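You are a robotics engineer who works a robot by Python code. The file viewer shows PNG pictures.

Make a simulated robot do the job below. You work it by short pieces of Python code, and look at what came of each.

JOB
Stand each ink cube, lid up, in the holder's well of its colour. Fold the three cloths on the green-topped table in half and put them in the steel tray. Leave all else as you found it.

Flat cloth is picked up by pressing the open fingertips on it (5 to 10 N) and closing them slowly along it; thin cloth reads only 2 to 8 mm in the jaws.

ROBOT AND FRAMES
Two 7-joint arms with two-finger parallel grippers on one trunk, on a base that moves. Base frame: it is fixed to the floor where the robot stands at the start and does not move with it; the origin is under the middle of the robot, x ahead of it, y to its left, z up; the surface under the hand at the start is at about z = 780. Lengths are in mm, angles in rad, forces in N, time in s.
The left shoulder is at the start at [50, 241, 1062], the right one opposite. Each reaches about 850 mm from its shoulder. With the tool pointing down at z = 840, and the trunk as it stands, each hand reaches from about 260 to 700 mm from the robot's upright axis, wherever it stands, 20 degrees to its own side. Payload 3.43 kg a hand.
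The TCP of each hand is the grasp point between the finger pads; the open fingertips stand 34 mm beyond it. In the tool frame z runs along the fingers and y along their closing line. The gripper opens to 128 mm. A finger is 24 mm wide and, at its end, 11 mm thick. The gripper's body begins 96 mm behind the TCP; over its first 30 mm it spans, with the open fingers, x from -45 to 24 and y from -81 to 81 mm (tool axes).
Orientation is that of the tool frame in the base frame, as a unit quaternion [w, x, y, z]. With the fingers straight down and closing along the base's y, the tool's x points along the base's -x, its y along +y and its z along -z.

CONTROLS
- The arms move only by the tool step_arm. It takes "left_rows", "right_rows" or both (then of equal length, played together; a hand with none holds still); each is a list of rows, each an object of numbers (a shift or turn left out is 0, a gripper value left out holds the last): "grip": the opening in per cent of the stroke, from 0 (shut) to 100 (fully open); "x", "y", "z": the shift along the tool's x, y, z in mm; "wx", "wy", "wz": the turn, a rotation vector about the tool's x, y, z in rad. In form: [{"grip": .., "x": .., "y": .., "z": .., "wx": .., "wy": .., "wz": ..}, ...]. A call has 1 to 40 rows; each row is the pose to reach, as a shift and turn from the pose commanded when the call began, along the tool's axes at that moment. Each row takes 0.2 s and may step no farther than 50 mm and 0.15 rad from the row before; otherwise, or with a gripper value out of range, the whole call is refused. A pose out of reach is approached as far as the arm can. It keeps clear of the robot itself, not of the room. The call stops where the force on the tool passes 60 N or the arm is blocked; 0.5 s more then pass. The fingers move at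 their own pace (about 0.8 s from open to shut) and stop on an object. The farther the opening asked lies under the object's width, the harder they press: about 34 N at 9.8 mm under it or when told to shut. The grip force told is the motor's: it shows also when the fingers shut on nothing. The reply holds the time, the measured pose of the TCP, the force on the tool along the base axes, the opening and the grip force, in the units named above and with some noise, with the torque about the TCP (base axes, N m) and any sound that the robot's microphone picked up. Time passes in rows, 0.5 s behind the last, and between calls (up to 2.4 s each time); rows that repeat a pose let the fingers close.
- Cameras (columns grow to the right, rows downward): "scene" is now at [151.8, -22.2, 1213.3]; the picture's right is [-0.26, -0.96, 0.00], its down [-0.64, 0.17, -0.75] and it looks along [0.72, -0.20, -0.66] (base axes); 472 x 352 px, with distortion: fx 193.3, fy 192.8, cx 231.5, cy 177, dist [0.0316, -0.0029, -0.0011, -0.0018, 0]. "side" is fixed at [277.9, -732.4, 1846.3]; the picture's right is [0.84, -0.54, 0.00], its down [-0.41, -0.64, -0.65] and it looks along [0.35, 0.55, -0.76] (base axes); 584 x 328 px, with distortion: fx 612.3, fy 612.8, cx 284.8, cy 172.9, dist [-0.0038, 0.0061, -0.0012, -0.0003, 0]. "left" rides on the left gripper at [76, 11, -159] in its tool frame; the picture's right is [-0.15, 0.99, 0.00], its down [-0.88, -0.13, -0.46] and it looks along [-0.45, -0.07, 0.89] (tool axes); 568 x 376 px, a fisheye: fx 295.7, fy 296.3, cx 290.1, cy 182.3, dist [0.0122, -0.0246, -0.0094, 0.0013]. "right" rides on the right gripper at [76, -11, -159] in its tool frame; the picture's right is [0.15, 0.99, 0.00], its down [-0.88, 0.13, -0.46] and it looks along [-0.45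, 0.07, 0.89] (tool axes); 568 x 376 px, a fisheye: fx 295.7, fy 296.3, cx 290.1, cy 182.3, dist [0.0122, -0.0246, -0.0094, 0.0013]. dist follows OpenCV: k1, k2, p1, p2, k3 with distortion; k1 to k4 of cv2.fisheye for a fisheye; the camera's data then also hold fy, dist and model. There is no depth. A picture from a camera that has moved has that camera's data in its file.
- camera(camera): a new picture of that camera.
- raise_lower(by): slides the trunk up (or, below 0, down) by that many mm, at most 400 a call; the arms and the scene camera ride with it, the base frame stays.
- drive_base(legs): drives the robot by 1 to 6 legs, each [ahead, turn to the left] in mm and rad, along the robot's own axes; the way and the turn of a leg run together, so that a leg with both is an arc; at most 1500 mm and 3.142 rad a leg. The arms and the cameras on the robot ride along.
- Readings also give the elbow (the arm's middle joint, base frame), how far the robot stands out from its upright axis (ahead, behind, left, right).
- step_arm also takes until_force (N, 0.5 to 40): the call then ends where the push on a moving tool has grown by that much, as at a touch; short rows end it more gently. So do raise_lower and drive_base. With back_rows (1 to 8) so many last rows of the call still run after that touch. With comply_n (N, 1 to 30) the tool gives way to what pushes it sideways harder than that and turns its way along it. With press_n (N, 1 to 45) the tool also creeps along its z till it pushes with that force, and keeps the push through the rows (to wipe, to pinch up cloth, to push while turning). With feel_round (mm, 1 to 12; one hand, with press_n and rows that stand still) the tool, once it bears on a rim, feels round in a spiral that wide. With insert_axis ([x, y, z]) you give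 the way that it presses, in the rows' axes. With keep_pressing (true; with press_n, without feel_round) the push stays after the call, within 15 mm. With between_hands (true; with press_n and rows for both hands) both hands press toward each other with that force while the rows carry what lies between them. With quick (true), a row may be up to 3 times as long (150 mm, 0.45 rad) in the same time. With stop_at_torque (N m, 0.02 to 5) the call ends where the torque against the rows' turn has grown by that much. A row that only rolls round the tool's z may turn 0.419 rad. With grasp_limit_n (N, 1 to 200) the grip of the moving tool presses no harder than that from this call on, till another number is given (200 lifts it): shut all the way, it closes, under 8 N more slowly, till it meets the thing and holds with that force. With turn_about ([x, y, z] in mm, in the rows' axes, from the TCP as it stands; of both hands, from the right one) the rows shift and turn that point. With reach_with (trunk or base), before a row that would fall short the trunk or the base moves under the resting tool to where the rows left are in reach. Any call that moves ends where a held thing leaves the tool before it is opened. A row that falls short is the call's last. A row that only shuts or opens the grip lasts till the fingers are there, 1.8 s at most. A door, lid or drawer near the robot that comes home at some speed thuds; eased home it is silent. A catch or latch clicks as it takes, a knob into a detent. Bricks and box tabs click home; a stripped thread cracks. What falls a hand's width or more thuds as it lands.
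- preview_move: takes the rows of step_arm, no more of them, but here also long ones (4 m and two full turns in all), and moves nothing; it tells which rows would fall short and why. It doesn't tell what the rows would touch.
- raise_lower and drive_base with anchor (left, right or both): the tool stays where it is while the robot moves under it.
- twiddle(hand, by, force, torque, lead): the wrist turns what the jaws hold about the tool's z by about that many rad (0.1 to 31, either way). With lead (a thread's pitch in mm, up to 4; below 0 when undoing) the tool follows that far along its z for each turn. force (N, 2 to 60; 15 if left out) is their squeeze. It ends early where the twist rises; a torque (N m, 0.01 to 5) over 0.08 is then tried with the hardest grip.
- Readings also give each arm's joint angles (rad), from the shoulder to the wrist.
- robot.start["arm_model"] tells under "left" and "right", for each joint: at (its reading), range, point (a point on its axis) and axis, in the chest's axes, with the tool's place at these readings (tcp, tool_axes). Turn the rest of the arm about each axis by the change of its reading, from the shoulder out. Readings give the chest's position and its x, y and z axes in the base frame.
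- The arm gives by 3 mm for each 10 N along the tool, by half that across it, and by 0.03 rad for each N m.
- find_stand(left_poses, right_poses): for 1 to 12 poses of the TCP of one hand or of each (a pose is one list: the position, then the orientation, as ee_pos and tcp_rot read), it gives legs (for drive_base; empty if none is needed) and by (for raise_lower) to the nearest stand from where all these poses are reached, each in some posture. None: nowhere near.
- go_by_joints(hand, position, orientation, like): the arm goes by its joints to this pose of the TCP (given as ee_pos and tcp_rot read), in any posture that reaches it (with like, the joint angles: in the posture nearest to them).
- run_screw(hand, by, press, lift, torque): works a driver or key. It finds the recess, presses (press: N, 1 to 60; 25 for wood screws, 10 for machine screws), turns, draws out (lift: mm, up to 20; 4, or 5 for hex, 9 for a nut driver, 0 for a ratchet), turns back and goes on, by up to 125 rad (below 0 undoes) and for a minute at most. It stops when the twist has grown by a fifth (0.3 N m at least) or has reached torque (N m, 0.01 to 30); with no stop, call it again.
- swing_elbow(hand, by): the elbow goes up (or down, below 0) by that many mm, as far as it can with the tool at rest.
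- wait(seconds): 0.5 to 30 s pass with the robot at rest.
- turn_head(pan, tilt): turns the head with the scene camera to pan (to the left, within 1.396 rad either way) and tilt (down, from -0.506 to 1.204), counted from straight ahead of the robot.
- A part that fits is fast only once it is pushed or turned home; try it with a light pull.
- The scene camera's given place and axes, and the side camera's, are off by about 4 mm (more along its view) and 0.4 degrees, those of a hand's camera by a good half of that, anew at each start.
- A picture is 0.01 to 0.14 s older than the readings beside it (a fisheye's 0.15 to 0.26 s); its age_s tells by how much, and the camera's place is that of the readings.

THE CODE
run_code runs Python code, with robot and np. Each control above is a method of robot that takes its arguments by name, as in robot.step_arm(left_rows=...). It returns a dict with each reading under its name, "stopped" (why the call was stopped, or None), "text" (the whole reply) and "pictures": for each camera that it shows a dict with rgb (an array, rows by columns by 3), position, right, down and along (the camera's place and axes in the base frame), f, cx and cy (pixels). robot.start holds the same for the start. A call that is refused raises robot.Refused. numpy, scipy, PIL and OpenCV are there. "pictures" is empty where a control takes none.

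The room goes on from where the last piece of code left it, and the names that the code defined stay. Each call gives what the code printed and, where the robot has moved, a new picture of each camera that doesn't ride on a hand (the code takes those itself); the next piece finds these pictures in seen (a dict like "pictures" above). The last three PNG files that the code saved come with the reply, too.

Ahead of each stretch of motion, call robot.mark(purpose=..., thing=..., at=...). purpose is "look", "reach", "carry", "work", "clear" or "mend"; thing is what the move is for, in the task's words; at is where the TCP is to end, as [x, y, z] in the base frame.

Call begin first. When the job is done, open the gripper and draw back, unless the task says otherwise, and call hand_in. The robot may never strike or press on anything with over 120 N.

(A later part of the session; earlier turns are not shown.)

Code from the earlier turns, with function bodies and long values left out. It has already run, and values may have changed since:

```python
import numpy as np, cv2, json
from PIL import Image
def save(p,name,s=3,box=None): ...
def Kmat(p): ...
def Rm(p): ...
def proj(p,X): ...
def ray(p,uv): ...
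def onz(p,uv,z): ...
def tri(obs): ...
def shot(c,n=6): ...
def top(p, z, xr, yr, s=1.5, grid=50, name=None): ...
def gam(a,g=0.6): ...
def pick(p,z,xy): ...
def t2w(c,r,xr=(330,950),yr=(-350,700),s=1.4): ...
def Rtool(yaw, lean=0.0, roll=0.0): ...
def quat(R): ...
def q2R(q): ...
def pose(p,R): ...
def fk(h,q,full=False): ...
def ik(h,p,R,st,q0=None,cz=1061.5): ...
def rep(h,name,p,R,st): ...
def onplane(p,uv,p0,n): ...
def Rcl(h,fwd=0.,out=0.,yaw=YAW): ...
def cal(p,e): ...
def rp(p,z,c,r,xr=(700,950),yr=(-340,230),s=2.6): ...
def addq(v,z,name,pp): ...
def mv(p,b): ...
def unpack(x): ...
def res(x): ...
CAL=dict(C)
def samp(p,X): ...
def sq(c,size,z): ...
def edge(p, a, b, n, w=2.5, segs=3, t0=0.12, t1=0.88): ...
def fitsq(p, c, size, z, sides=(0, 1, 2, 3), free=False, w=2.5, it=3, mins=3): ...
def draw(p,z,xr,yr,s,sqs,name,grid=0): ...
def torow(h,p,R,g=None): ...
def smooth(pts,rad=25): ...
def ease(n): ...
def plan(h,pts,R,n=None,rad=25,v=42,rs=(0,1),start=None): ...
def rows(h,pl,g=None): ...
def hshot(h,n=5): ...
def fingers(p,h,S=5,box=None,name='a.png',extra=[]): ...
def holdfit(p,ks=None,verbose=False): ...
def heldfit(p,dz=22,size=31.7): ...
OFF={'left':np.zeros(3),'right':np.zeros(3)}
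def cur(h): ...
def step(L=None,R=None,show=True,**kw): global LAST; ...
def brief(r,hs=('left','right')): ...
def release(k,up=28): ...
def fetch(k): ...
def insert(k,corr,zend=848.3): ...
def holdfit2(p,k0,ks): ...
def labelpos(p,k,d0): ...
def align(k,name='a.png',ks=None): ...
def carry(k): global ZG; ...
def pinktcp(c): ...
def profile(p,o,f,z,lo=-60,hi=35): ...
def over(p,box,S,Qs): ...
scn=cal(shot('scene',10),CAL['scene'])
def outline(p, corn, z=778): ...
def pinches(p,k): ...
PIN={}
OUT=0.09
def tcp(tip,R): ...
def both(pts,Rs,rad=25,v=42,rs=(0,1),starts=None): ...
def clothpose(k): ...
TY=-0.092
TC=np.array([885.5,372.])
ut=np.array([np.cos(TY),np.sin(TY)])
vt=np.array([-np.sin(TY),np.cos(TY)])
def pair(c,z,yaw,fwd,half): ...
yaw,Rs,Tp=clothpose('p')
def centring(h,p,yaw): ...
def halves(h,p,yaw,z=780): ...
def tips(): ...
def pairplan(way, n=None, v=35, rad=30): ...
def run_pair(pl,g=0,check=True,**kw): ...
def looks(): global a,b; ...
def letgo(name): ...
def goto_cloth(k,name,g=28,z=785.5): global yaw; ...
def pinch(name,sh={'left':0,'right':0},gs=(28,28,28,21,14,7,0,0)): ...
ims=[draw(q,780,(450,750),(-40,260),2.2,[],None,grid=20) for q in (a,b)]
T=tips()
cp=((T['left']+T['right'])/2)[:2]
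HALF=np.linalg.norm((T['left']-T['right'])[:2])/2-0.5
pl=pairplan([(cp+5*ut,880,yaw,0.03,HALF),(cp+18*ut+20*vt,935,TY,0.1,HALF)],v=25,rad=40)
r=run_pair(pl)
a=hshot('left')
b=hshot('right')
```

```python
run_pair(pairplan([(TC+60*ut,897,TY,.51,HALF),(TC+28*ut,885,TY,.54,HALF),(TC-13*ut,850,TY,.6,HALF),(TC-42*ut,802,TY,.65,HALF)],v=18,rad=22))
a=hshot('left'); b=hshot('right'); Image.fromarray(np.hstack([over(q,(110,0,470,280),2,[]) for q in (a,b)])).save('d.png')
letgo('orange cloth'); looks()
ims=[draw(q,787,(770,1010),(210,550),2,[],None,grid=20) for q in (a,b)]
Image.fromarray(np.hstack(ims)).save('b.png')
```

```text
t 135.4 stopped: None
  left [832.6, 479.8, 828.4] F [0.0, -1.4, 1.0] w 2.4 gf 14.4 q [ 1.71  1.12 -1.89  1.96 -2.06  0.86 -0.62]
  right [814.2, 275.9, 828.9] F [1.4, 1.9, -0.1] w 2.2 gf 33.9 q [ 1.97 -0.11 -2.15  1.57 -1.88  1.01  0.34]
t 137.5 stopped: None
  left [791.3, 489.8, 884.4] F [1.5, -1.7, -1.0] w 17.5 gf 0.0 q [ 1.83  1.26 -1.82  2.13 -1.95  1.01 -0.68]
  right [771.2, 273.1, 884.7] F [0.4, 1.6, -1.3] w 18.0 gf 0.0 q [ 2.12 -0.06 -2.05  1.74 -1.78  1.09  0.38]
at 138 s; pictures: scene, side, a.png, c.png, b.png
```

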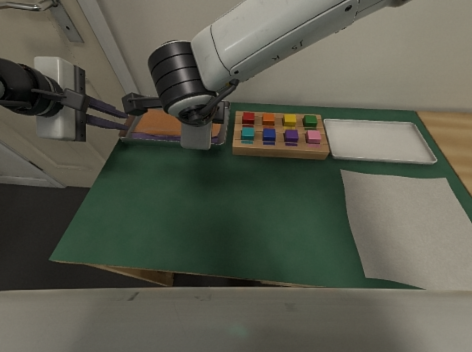

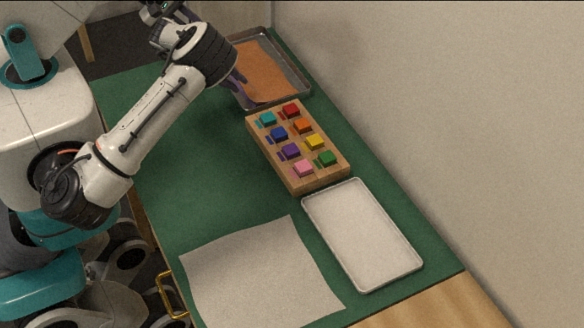

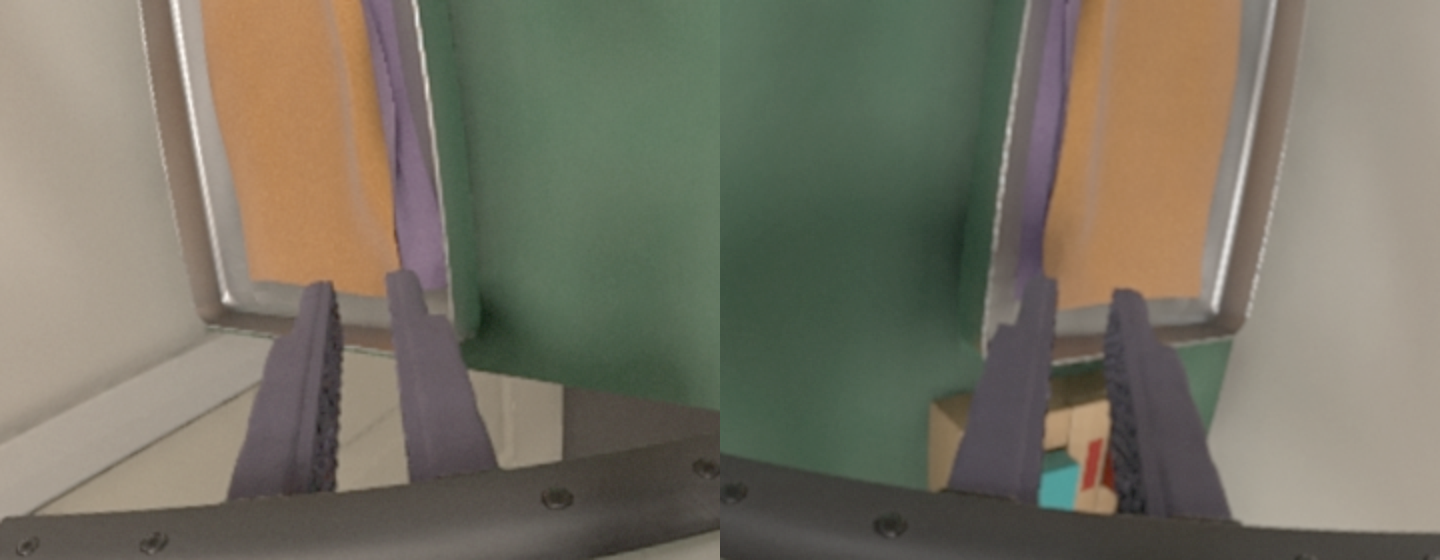

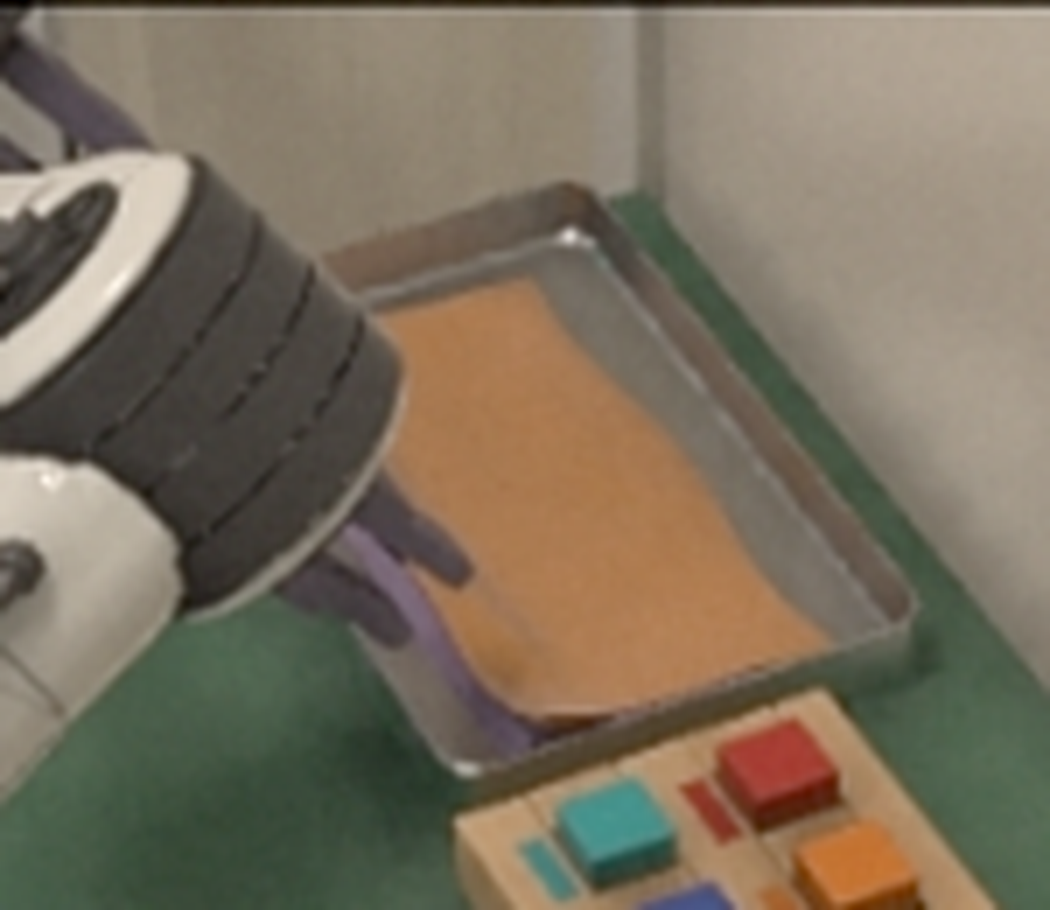

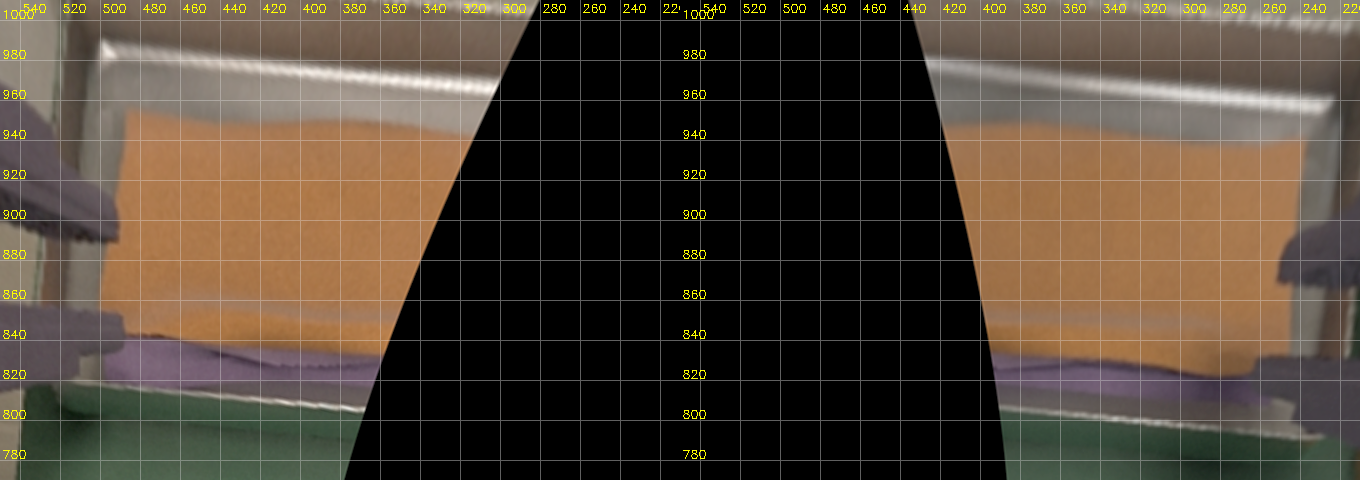

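```python
a_,b_=PIN['w']; yw=-np.arctan2(a_[0]-b_[0],a_[1]-b_[1]); cw=(a_+b_)/2; hw=np.linalg.norm(a_-b_)/2; print(cw,yw,hw)
q0=pair(cw,782,yw,0,hw); q1=pair(cw+10*ut,935,yw,0.05,hw)
for hd in (0,-.15,-.25,-.35,-.45):
    print(hd)
    for h in('left','right'):
        rep(h,'low',*q0[h],(277.8,210.1,hd)); rep(h,'high',*q1[h],(277.8,210.1,hd))
r=robot.find_stand(left_poses=[pose(*q0['left']),pose(*q1['left'])],right_poses=[pose(*q0['right']),pose(*q1['right'])]); print(r['text'])
pl=pairplan([(TC-220*ut-150*vt,850,yw,0.2,hw),(cw+25*ut,840,yw,0,hw),(cw,786,yw,0,hw)],v=45)
pv=robot.preview_move(left_rows=rows('left',pl['left']),right_rows=rows('right',pl['right'])); print(pv['text'])
sd_=cal(shot('side',8),CAL['side'])
def circ(r_,z): t=np.linspace(0,2*np.pi,60); return np.c_[277.8+r_*np.cos(t),210.1+r_*np.sin(t),np.full(60,z)]
Image.fromarray(over(sd_,(0,0,260,328),3,[circ(185,770),circ(130,770)])).save('a.png')
```

```text
[ 570.4139434  -171.78986825] -0.11802111112522466 101.50361379366996
0
  left low err 47.6 [ 1.5  -0.35 -1.57  1.36 -1.65  1.31  0.02] elb [333. 116. -20.]
  left high err 46.6 [ 2.06 -0.35 -1.57  1.28 -1.14  1.28 -0.06] elb [301. 116. 133.]
  right low err 0.0 [ 1.95  1.89 -1.9   2.05 -1.57  1.63 -1.26] elb [ -20. -542.  -35.]
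  right high err 0.0 [ 1.67  1.75 -1.17  1.95 -1.32  1.96 -1.19] elb [  11. -549.    4.]
-0.15
  left low err 15.1 [ 1.53 -0.35 -1.57  1.26 -1.62  1.43  0.07] elb [334. 116. -12.]
  left high err 16.3 [ 2.02 -0.35 -1.57  1.17 -1.17  1.44 -0.01] elb [305. 116. 125.]
  right low err 0.0 [ 1.96  1.59 -1.99  1.97 -1.5   1.52 -1.23] elb [  64. -551.   -3.]
  right high err 0.0 [ 2.22  1.5  -1.78  1.87 -1.32  1.89 -1.18] elb [  86. -549.   22.]
-0.25
  left low err 0.0 [ 1.82 -0.35 -1.86  1.25 -1.23  1.21  0.08] elb [327. 116.  63.]
  left high err 0.0 [ 2.21 -0.35 -1.82  1.14 -0.86  1.35 -0.08] elb [280. 116. 167.]
  right low err 0.0 [ 1.94  1.39 -2.02  1.89 -1.45  1.44 -1.23] elb [ 121. -543.   18.]
  right high err 0.0 [ 2.21  1.33 -1.86  1.8  -1.28  1.78 -1.21] elb [ 128. -537.   52.]
-0.35
  left low err 0.0 [ 2.05 -0.33 -2.12  1.36 -0.89  0.97  0.04] elb [310. 124. 124.]
  left high err 0.0 [ 2.21 -0.23 -1.83  1.26 -0.9   1.34  0.02] elb [292. 151. 172.]
  right low err 0.0 [ 1.9   1.2  -2.01  1.8  -1.4   1.39 -1.25] elb [ 174. -524.   34.]
  right high err 0.0 [ 2.19  1.15 -1.91  1.71 -1.23  1.69 -1.25] elb [ 171. -517.   78.]
-0.45
  left low err 0.0 [ 2.11 -0.25 -2.18  1.47 -0.86  0.91  0.09] elb [311. 150. 142.]
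  left high err 0.0 [ 2.35 -0.17 -2.02  1.37 -0.71  1.21 -0.01] elb [271. 172. 207.]
  right low err 0.0 [ 1.87  1.02 -2.    1.71 -1.35  1.35 -1.28] elb [ 222. -496.   44.]
  right high err 0.0 [ 2.15  0.98 -1.91  1.61 -1.18  1.63 -1.3 ] elb [ 212. -488.   97.]
legs: [[0.0, 1.107], [-335.4, 0.0], [0.0, -1.368]]
by: 100.0
left hand would fall short: row 14, 15, 16, 17, 18 (row 14: the arm would meet the robot's body; short by 26.0 mm and 0.017 rad; no clear posture reaches the last pose from here; with reach_with the robot looks for a place from which the rows are in reach)
at 138 s; pictures: scene, side, a.png
```

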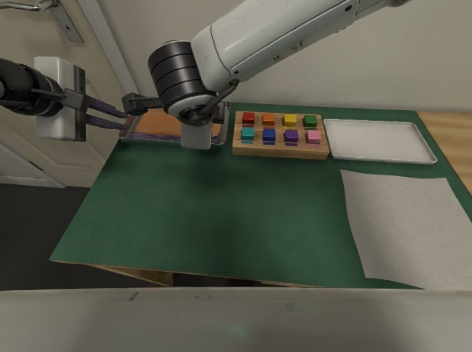

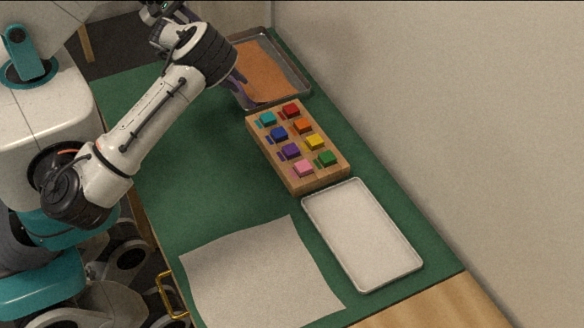

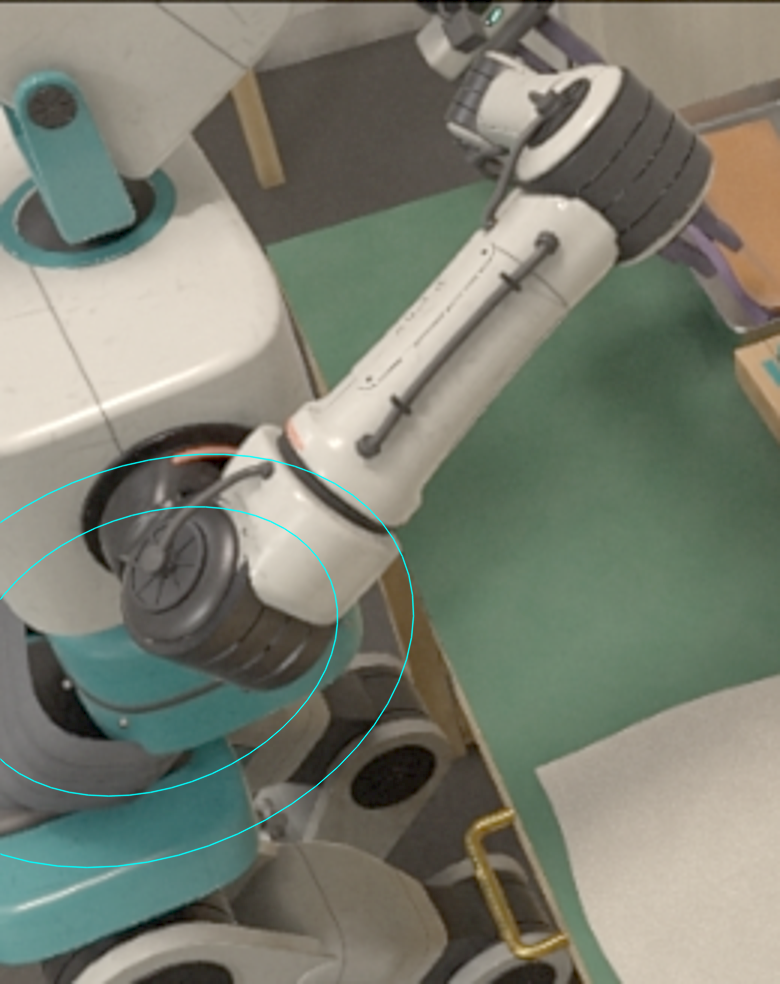

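```python
for nm,kw in [('left low',dict(left_poses=[pose(*q0['left'])])),('left high',dict(left_poses=[pose(*q1['left'])])),('right both',dict(right_poses=[pose(*q0['right']),pose(*q1['right'])])),('both low',dict(left_poses=[pose(*q0['left'])],right_poses=[pose(*q0['right'])]))]:
    print(nm,robot.find_stand(**kw)['text'].replace('\n',' '))
B0=np.array([277.8,210.1])
def rot2(a): return np.array([[np.cos(a),-np.sin(a)],[np.sin(a),np.cos(a)]])
for hd in (-.35,-.45,-.55,-.65):
    c=B0+rot2(-hd)@(cw-B0); y=yw-hd
    pl=pairplan([(c+30*ut,850,y,0.0,hw),(c,782,y,0,hw),(c+10*ut,940,y,0.05,hw)],v=45,rad=5)
    pv=robot.preview_move(left_rows=rows('left',pl['left']),right_rows=rows('right',pl['right'])); print(hd,c.round(),len(pl['left']),pv['text'])
```

```text
left low legs: [[0.0, -1.571], [150.0, 0.0], [0.0, 1.571]] by: 100.0
left high legs: [[0.0, 0.983], [-270.4, 0.0], [0.0, -0.983]] by: 100.0
right both legs: [] by: 0.0
both low legs: [[0.0, -1.571], [150.0, 0.0], [0.0, 1.571]] by: 100.0
-0.35 [684. -48.] 18 every row is in reach
-0.45 [707.  -6.] 17 every row is in reach
-0.55 [727.  37.] 16 every row is in reach
-0.65 [742.  83.] 15 every row is in reach
at 138 s; pictures: scene, side
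```

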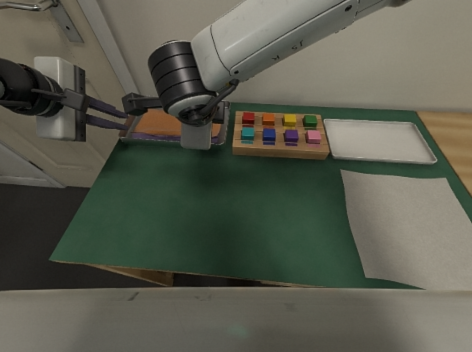

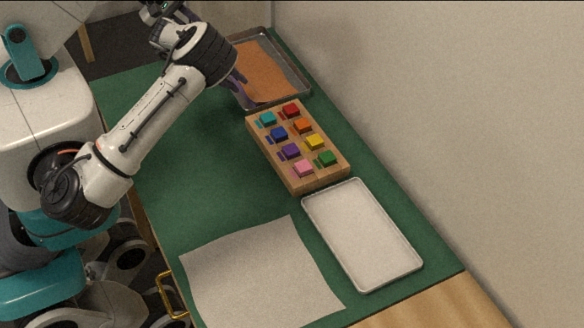

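```python
px=np.array([[155,750],[300,690],[358,640],[355,600],[70,632],[225,745],[258,865],[0,960],[392,778]])/3-.5
for w_ in (60,90,120,150):
    X=onplane(sd_,px,[0,210.1-w_,0],np.array([0,1.,0])); print(w_,[(int(x[0]-277.8),int(x[2])) for x in X])
save(gam(sd_['rgb'],.6),'a.png',8,(0,170,170,328))
```

```text
60 [(-31, 731), (76, 725), (127, 750), (134, 794), (-44, 881), (12, 702), (-2, 541), (-194, 578), (118, 569)]
90 [(-30, 769), (73, 763), (123, 787), (130, 829), (-42, 914), (12, 741), (-2, 585), (-188, 621), (114, 613)]
120 [(-29, 807), (71, 801), (119, 825), (125, 865), (-41, 946), (12, 780), (-2, 630), (-181, 664), (110, 656)]
150 [(-28, 845), (68, 839), (114, 862), (121, 901), (-39, 979), (11, 819), (-2, 674), (-174, 707), (106, 699)]
at 138 s; pictures: a.png
```

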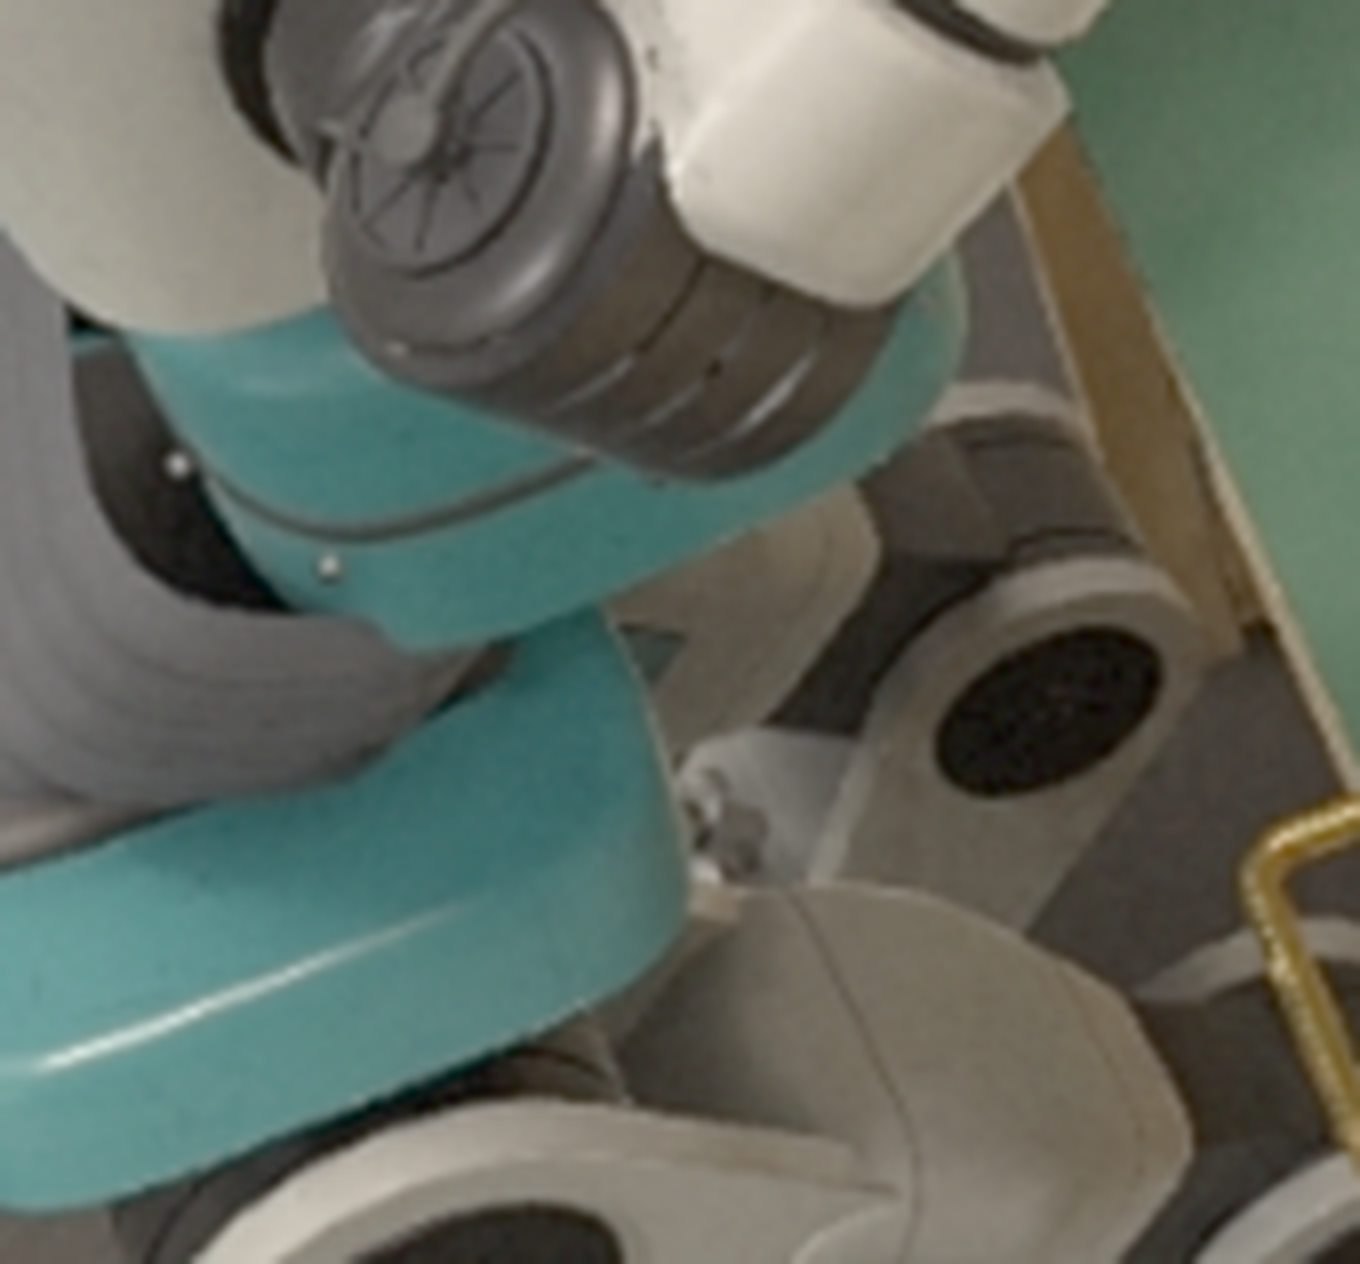

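```python
robot.mark(purpose='reach',thing='white cloth',at=list(q0['right'][0]))
r=robot.drive_base(legs=[[0,-0.4]]); LAST=r; brief(r); print(r['robot x, y, heading']); assert r['stopped'] is None
sc=cal(shot('scene',8),CAL['scene'])
pw=pinches(sc,'w')
draw(sc,778,(400,760),(-380,0),3,[],'b.png',grid=20)
pl=goto_cloth('w','white cloth')
for h in pl:
    print(h,[tuple((p_+34*R_[:,2]).round().astype(int).tolist()) for p_,R_ in pl[h]])
pv=robot.preview_move(left_rows=rows('left',pl['left']),right_rows=rows('right',pl['right'])); print(pv['text'])
```

```text
t 139.4 stopped: None
  left [859.6, 267.9, 884.1] F [-0.2, -2.3, 0.9] w 17.5 gf 0.0 q [ 1.82  1.26 -1.82  2.13 -1.95  1.01 -0.68]
  right [757.2, 76.1, 884.5] F [0.5, 0.8, -0.6] w 18.0 gf 0.1 q [ 2.12 -0.06 -2.05  1.74 -1.78  1.09  0.38]
[276.3, 211.7, -0.4]
w pinch [[ 584.3  -72.6]
 [ 560.3 -274.3]] midline dev [ 0.8 -0.9 -3.4 -4.5 -5.3 -4.9 -3.8 -2.8 -0.8] len [249. 247. 248. 251. 253. 252. 248. 246. 249.]
left [(869, 247, 857), (852, 226, 855), (826, 195, 853), (800, 164, 851), (774, 133, 849), (748, 101, 847), (722, 70, 845), (697, 38, 842), (671, 6, 840), (645, -26, 838), (618, -56, 832), (596, -70, 811), (586, -71, 792), (582, -71, 786)]
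right [(771, 60, 857), (759, 37, 855), (740, 3, 853), (722, -30, 851), (704, -63, 849), (685, -96, 847), (667, -129, 845), (648, -162, 843), (630, -194, 840), (612, -227, 838), (592, -257, 832), (572, -272, 811), (562, -273, 792), (558, -273, 786)]
every row is in reach
at 139 s; pictures: scene, side, b.png
```

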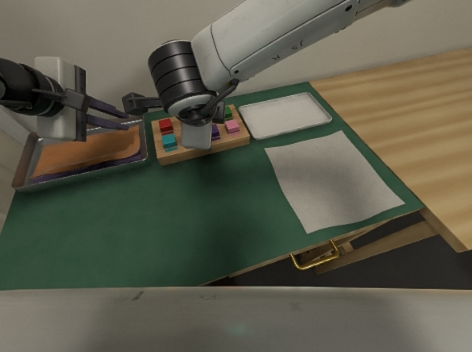

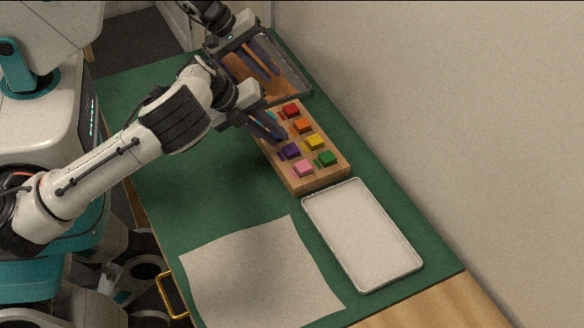

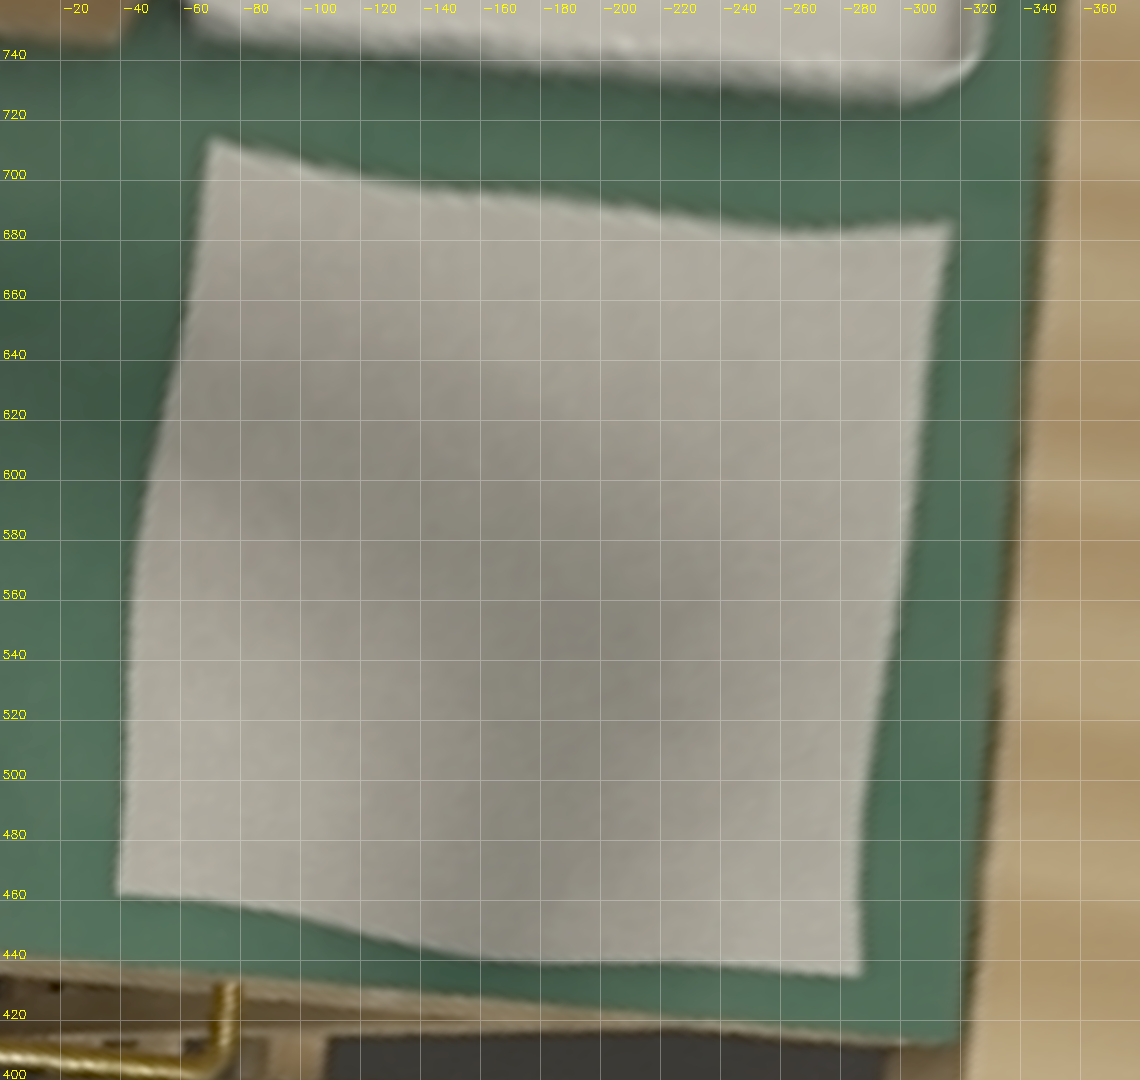

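```python
PIN['w']=tuple(np.array(x)-1.0*ut for x in pw)
a_,b_=PIN['w']; yaw=-np.arctan2(a_[0]-b_[0],a_[1]-b_[1]); c=(a_+b_)/2; half=np.linalg.norm(a_-b_)/2
pl=pairplan([(c+20*ut+10*vt,852,yaw,0.0,half),(c,785.5,yaw,0,half)],v=42,rad=55)
run_pair(pl,28)
a=hshot('left'); b=hshot('right')
def centring2(h,p):
    p0,R0=cur(h); tip=p0+34*R0[:,2]; return centring(h,p,yaw)
ml=centring('left',a,yaw); mr=centring('right',b,yaw)
print([np.round(cur(h)[1][2,1],4) for h in('left','right')])
assert abs(ml)<4 and abs(mr)<4
r=pinch('white cloth',{'left':0.5*ml,'right':0.5*mr})
a=hshot('left'); b=hshot('right')
halves('left',a,yaw); halves('right',b,yaw)
ims=[draw(q,780,(420,720),(-330,-30),2.2,[],None,grid=20) for q in (a,b)]
Image.fromarray(np.hstack(ims)).save('b.png')
Image.fromarray(np.hstack([over(q,(230,80,350,200),6,[]) for q in (a,b)])).save('a.png')
```

```text
t 142.8 stopped: None
  left [583.4, -69.4, 819.4] F [0.3, -1.3, 1.4] w 35.5 gf 0.0 q [ 1.66 -0.13 -1.69  1.41 -1.48  1.37  0.25]
  right [558.3, -277.3, 819.5] F [0.4, 0.3, 0.1] w 36.0 gf 0.1 q [ 2.01  1.07 -2.17  1.75 -1.31  1.31 -1.28]
left far/near [ 124.9 -123. ] mid 1.0
right far/near [ 126.2 -123. ] mid 1.6
[np.float64(0.0031), np.float64(0.0019)]
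t 150.2 stopped: None
  left [583.7, -70.5, 816.5] F [0.4, -0.8, 8.0] w 2.6 gf 10.5 q [ 1.66 -0.14 -1.7   1.4  -1.49  1.37  0.25]
  right [559.6, -276.2, 816.2] F [-1.6, -0.7, 10.7] w 2.4 gf 12.3 q [ 1.99  1.07 -2.16  1.74 -1.32  1.31 -1.28]
left far/near [ 106.5 -111.3]
right far/near [ 109.1 -108.1]
at 150 s; pictures: scene, side, b.png, a.png
```

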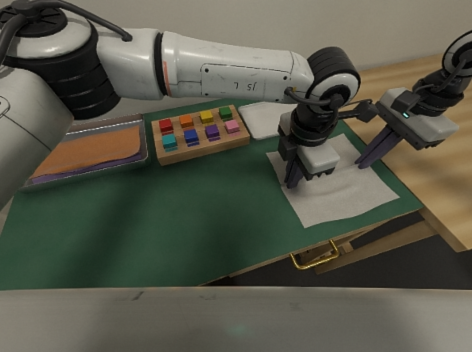

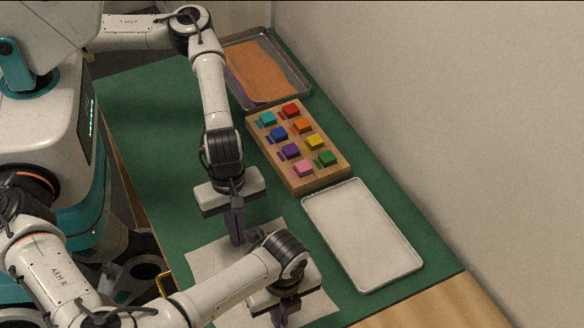

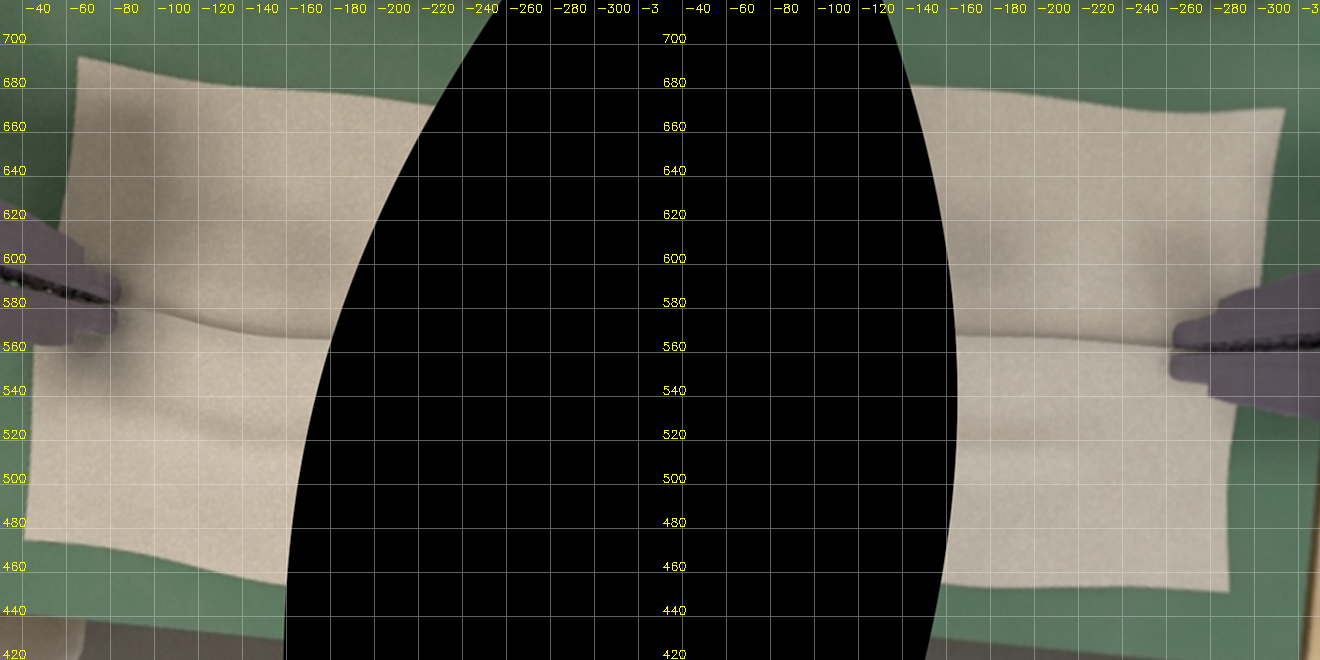

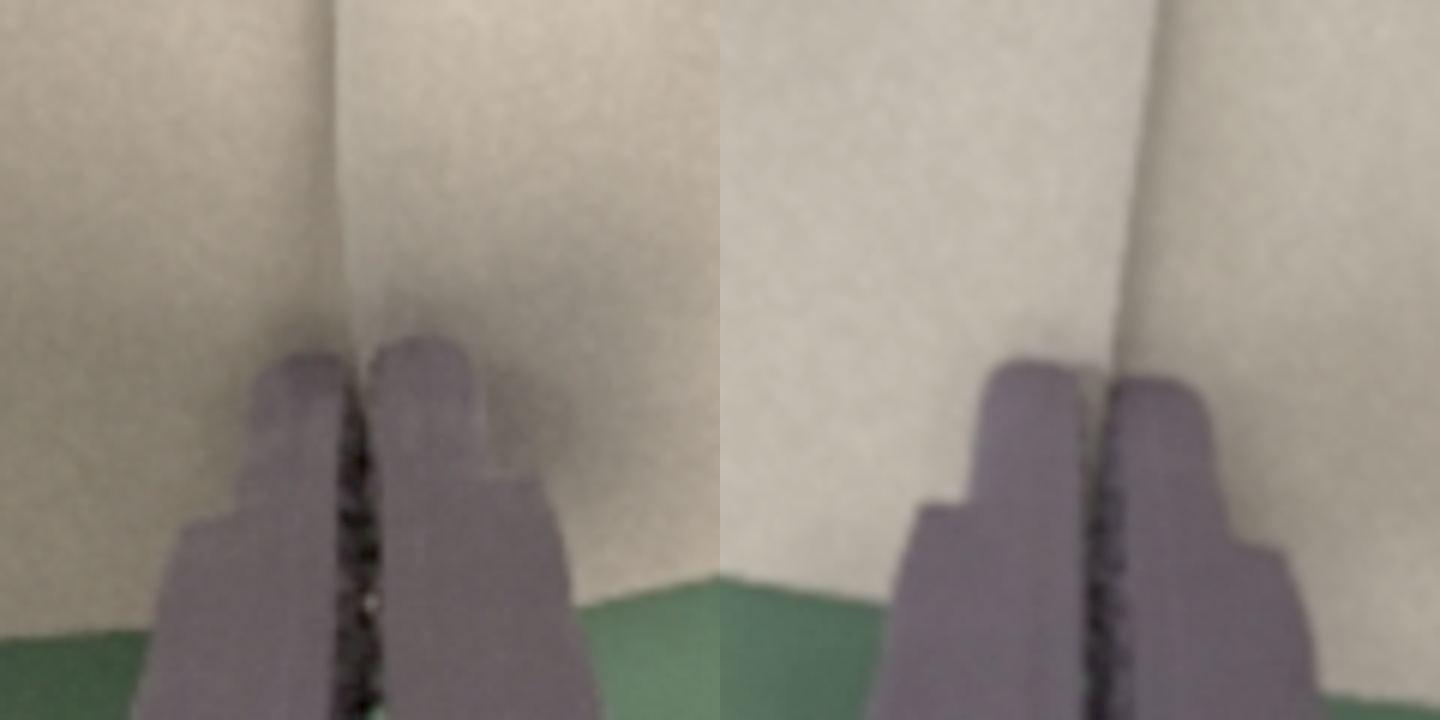

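```python
T=tips(); cp=((T['left']+T['right'])/2)[:2]; HALF=np.linalg.norm((T['left']-T['right'])[:2])/2-0.5; print(cp,HALF)
OFF['left']=np.array([0,0,-2.]); OFF['right']=np.array([0,0,-2.])
pl=pairplan([(cp,880,yaw,0.02,HALF),(cp+20*vt,948,yaw-0.05,0.05,HALF)],v=25,rad=40)
robot.mark(purpose='work',thing='white cloth',at=list(pl['right'][-1][0]))
r=run_pair(pl); assert r['left_gripper_width']>1.5 and r['right_gripper_width']>1.5
a=hshot('left'); b=hshot('right')
Image.fromarray(np.hstack([over(q,(150,0,430,260),2,[]) for q in (a,b)])).save('a.png')
save(gam(shot('scene',5)['rgb'],.7),'b.png',5,(222,40,472,260))
save(gam(shot('side',5)['rgb'],.7),'c.png',5,(120,128,380,328))
```

```text
[ 571.83360555 -173.40946605] 100.07735333245708
t 152.7 stopped: None
  left [590.8, -51.2, 979.9] F [-0.6, -0.6, 0.8] w 2.6 gf 10.4 q [ 1.92 -0.08 -1.46  1.38 -1.3   1.63  0.18]
  right [555.1, -256.6, 979.5] F [1.0, 1.5, -0.7] w 2.4 gf 12.7 q [ 2.28  1.06 -2.    1.73 -1.13  1.64 -1.18]
at 153 s; pictures: scene, side, a.png, b.png, c.png
```

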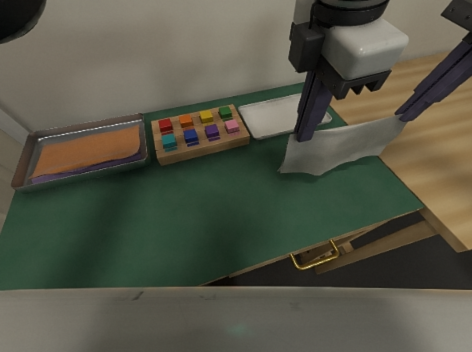

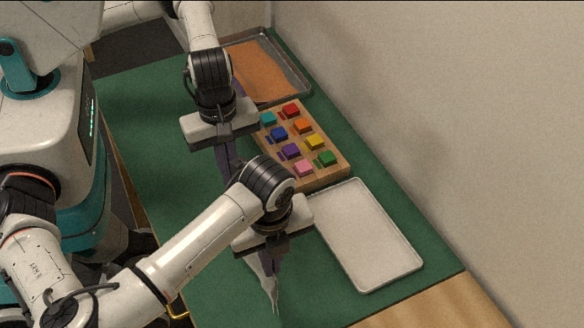

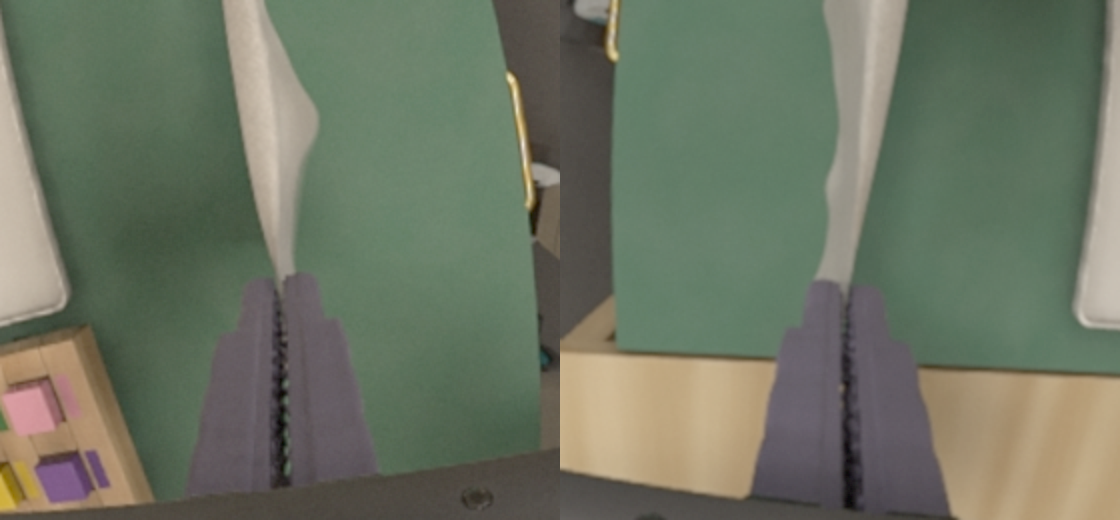

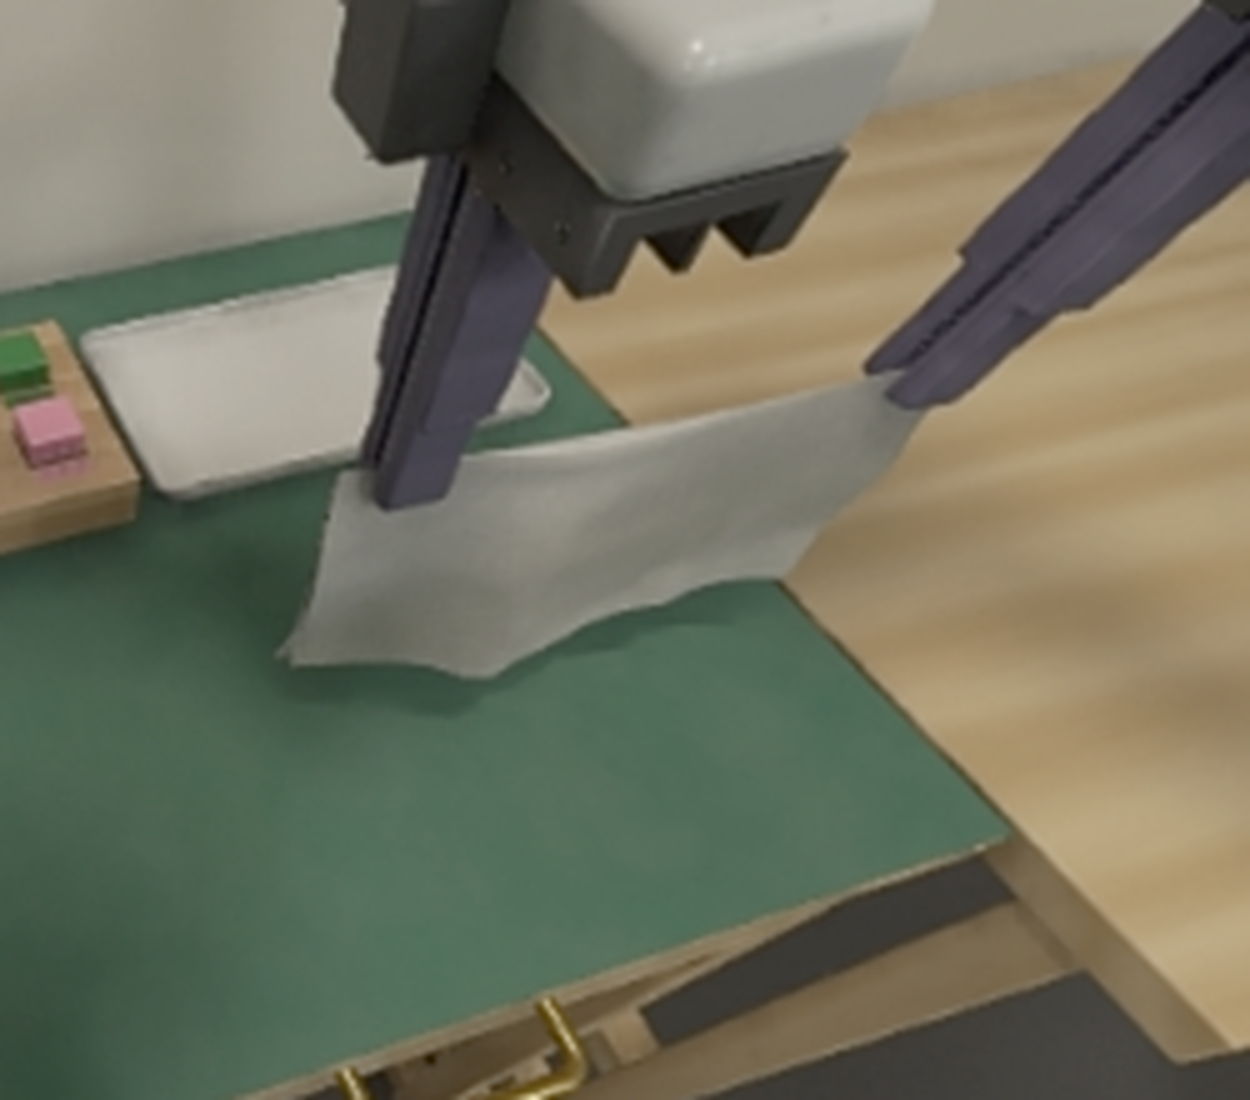

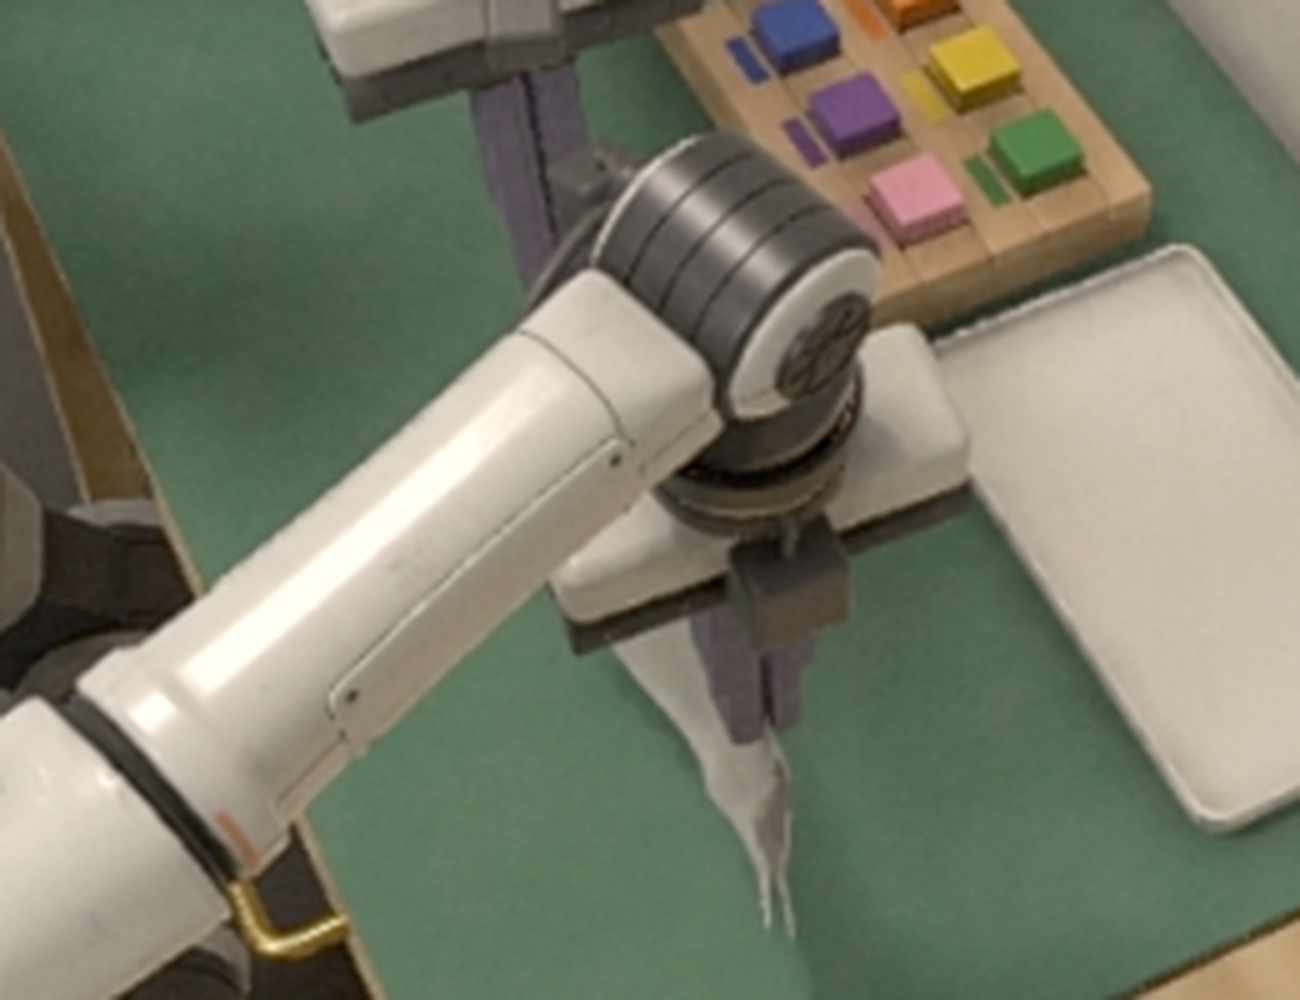

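```python
robot.mark(purpose='carry',thing='white cloth',at=list(pair(TC-42*ut,807,TY,.65,HALF)['right'][0]))
r=robot.drive_base(legs=[[0,0.4]]); LAST=r; brief(r); print(r['robot x, y, heading']); assert r['stopped'] is None
sc=cal(shot('scene',8),CAL['scene'])
ims=[draw(q,805,(760,1020),(200,560),2,[],None,grid=20) for q in (scn,sc)]
Image.fromarray(np.hstack(ims)).save('d.png')
run_pair(pairplan([(TC-175*ut-25*vt,952,TY,.22,HALF),(TC-80*ut,952,TY,.35,HALF),(TC+45*ut,948,TY,.5,HALF),(TC+73*ut,917,TY,.5,HALF)],v=32,rad=60))
a=hshot('left'); b=hshot('right')
Image.fromarray(np.hstack([over(q,(110,0,470,280),2,[]) for q in (a,b)])).save('a.png')
save(gam(shot('scene',5)['rgb'],.7),'b.png',8,(90,50,260,170))
```

```text
t 155.1 stopped: None
  left [668.1, 90.1, 979.6] F [-0.6, -1.1, 1.3] w 2.6 gf 10.2 q [ 1.92 -0.08 -1.46  1.38 -1.3   1.63  0.16]
  right [714.0, -112.8, 979.3] F [0.9, 1.3, -0.2] w 2.4 gf 12.3 q [ 2.28  1.06 -2.    1.74 -1.14  1.64 -1.17]
[279.2, 210.1, -0.008]
t 160.5 stopped: None
  left [950.9, 469.8, 946.6] F [-0.4, 0.3, 0.5] w 2.6 gf 10.7 q [ 1.67  0.7  -1.43  1.23 -1.7   1.3  -1.14]
  right [931.7, 264.1, 947.4] F [0.4, 1.1, -0.1] w 2.4 gf 12.1 q [ 1.96 -0.17 -2.02  0.82 -1.32  1.13 -0.54]
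at 161 s; pictures: scene, side, d.png, a.png, b.png
```

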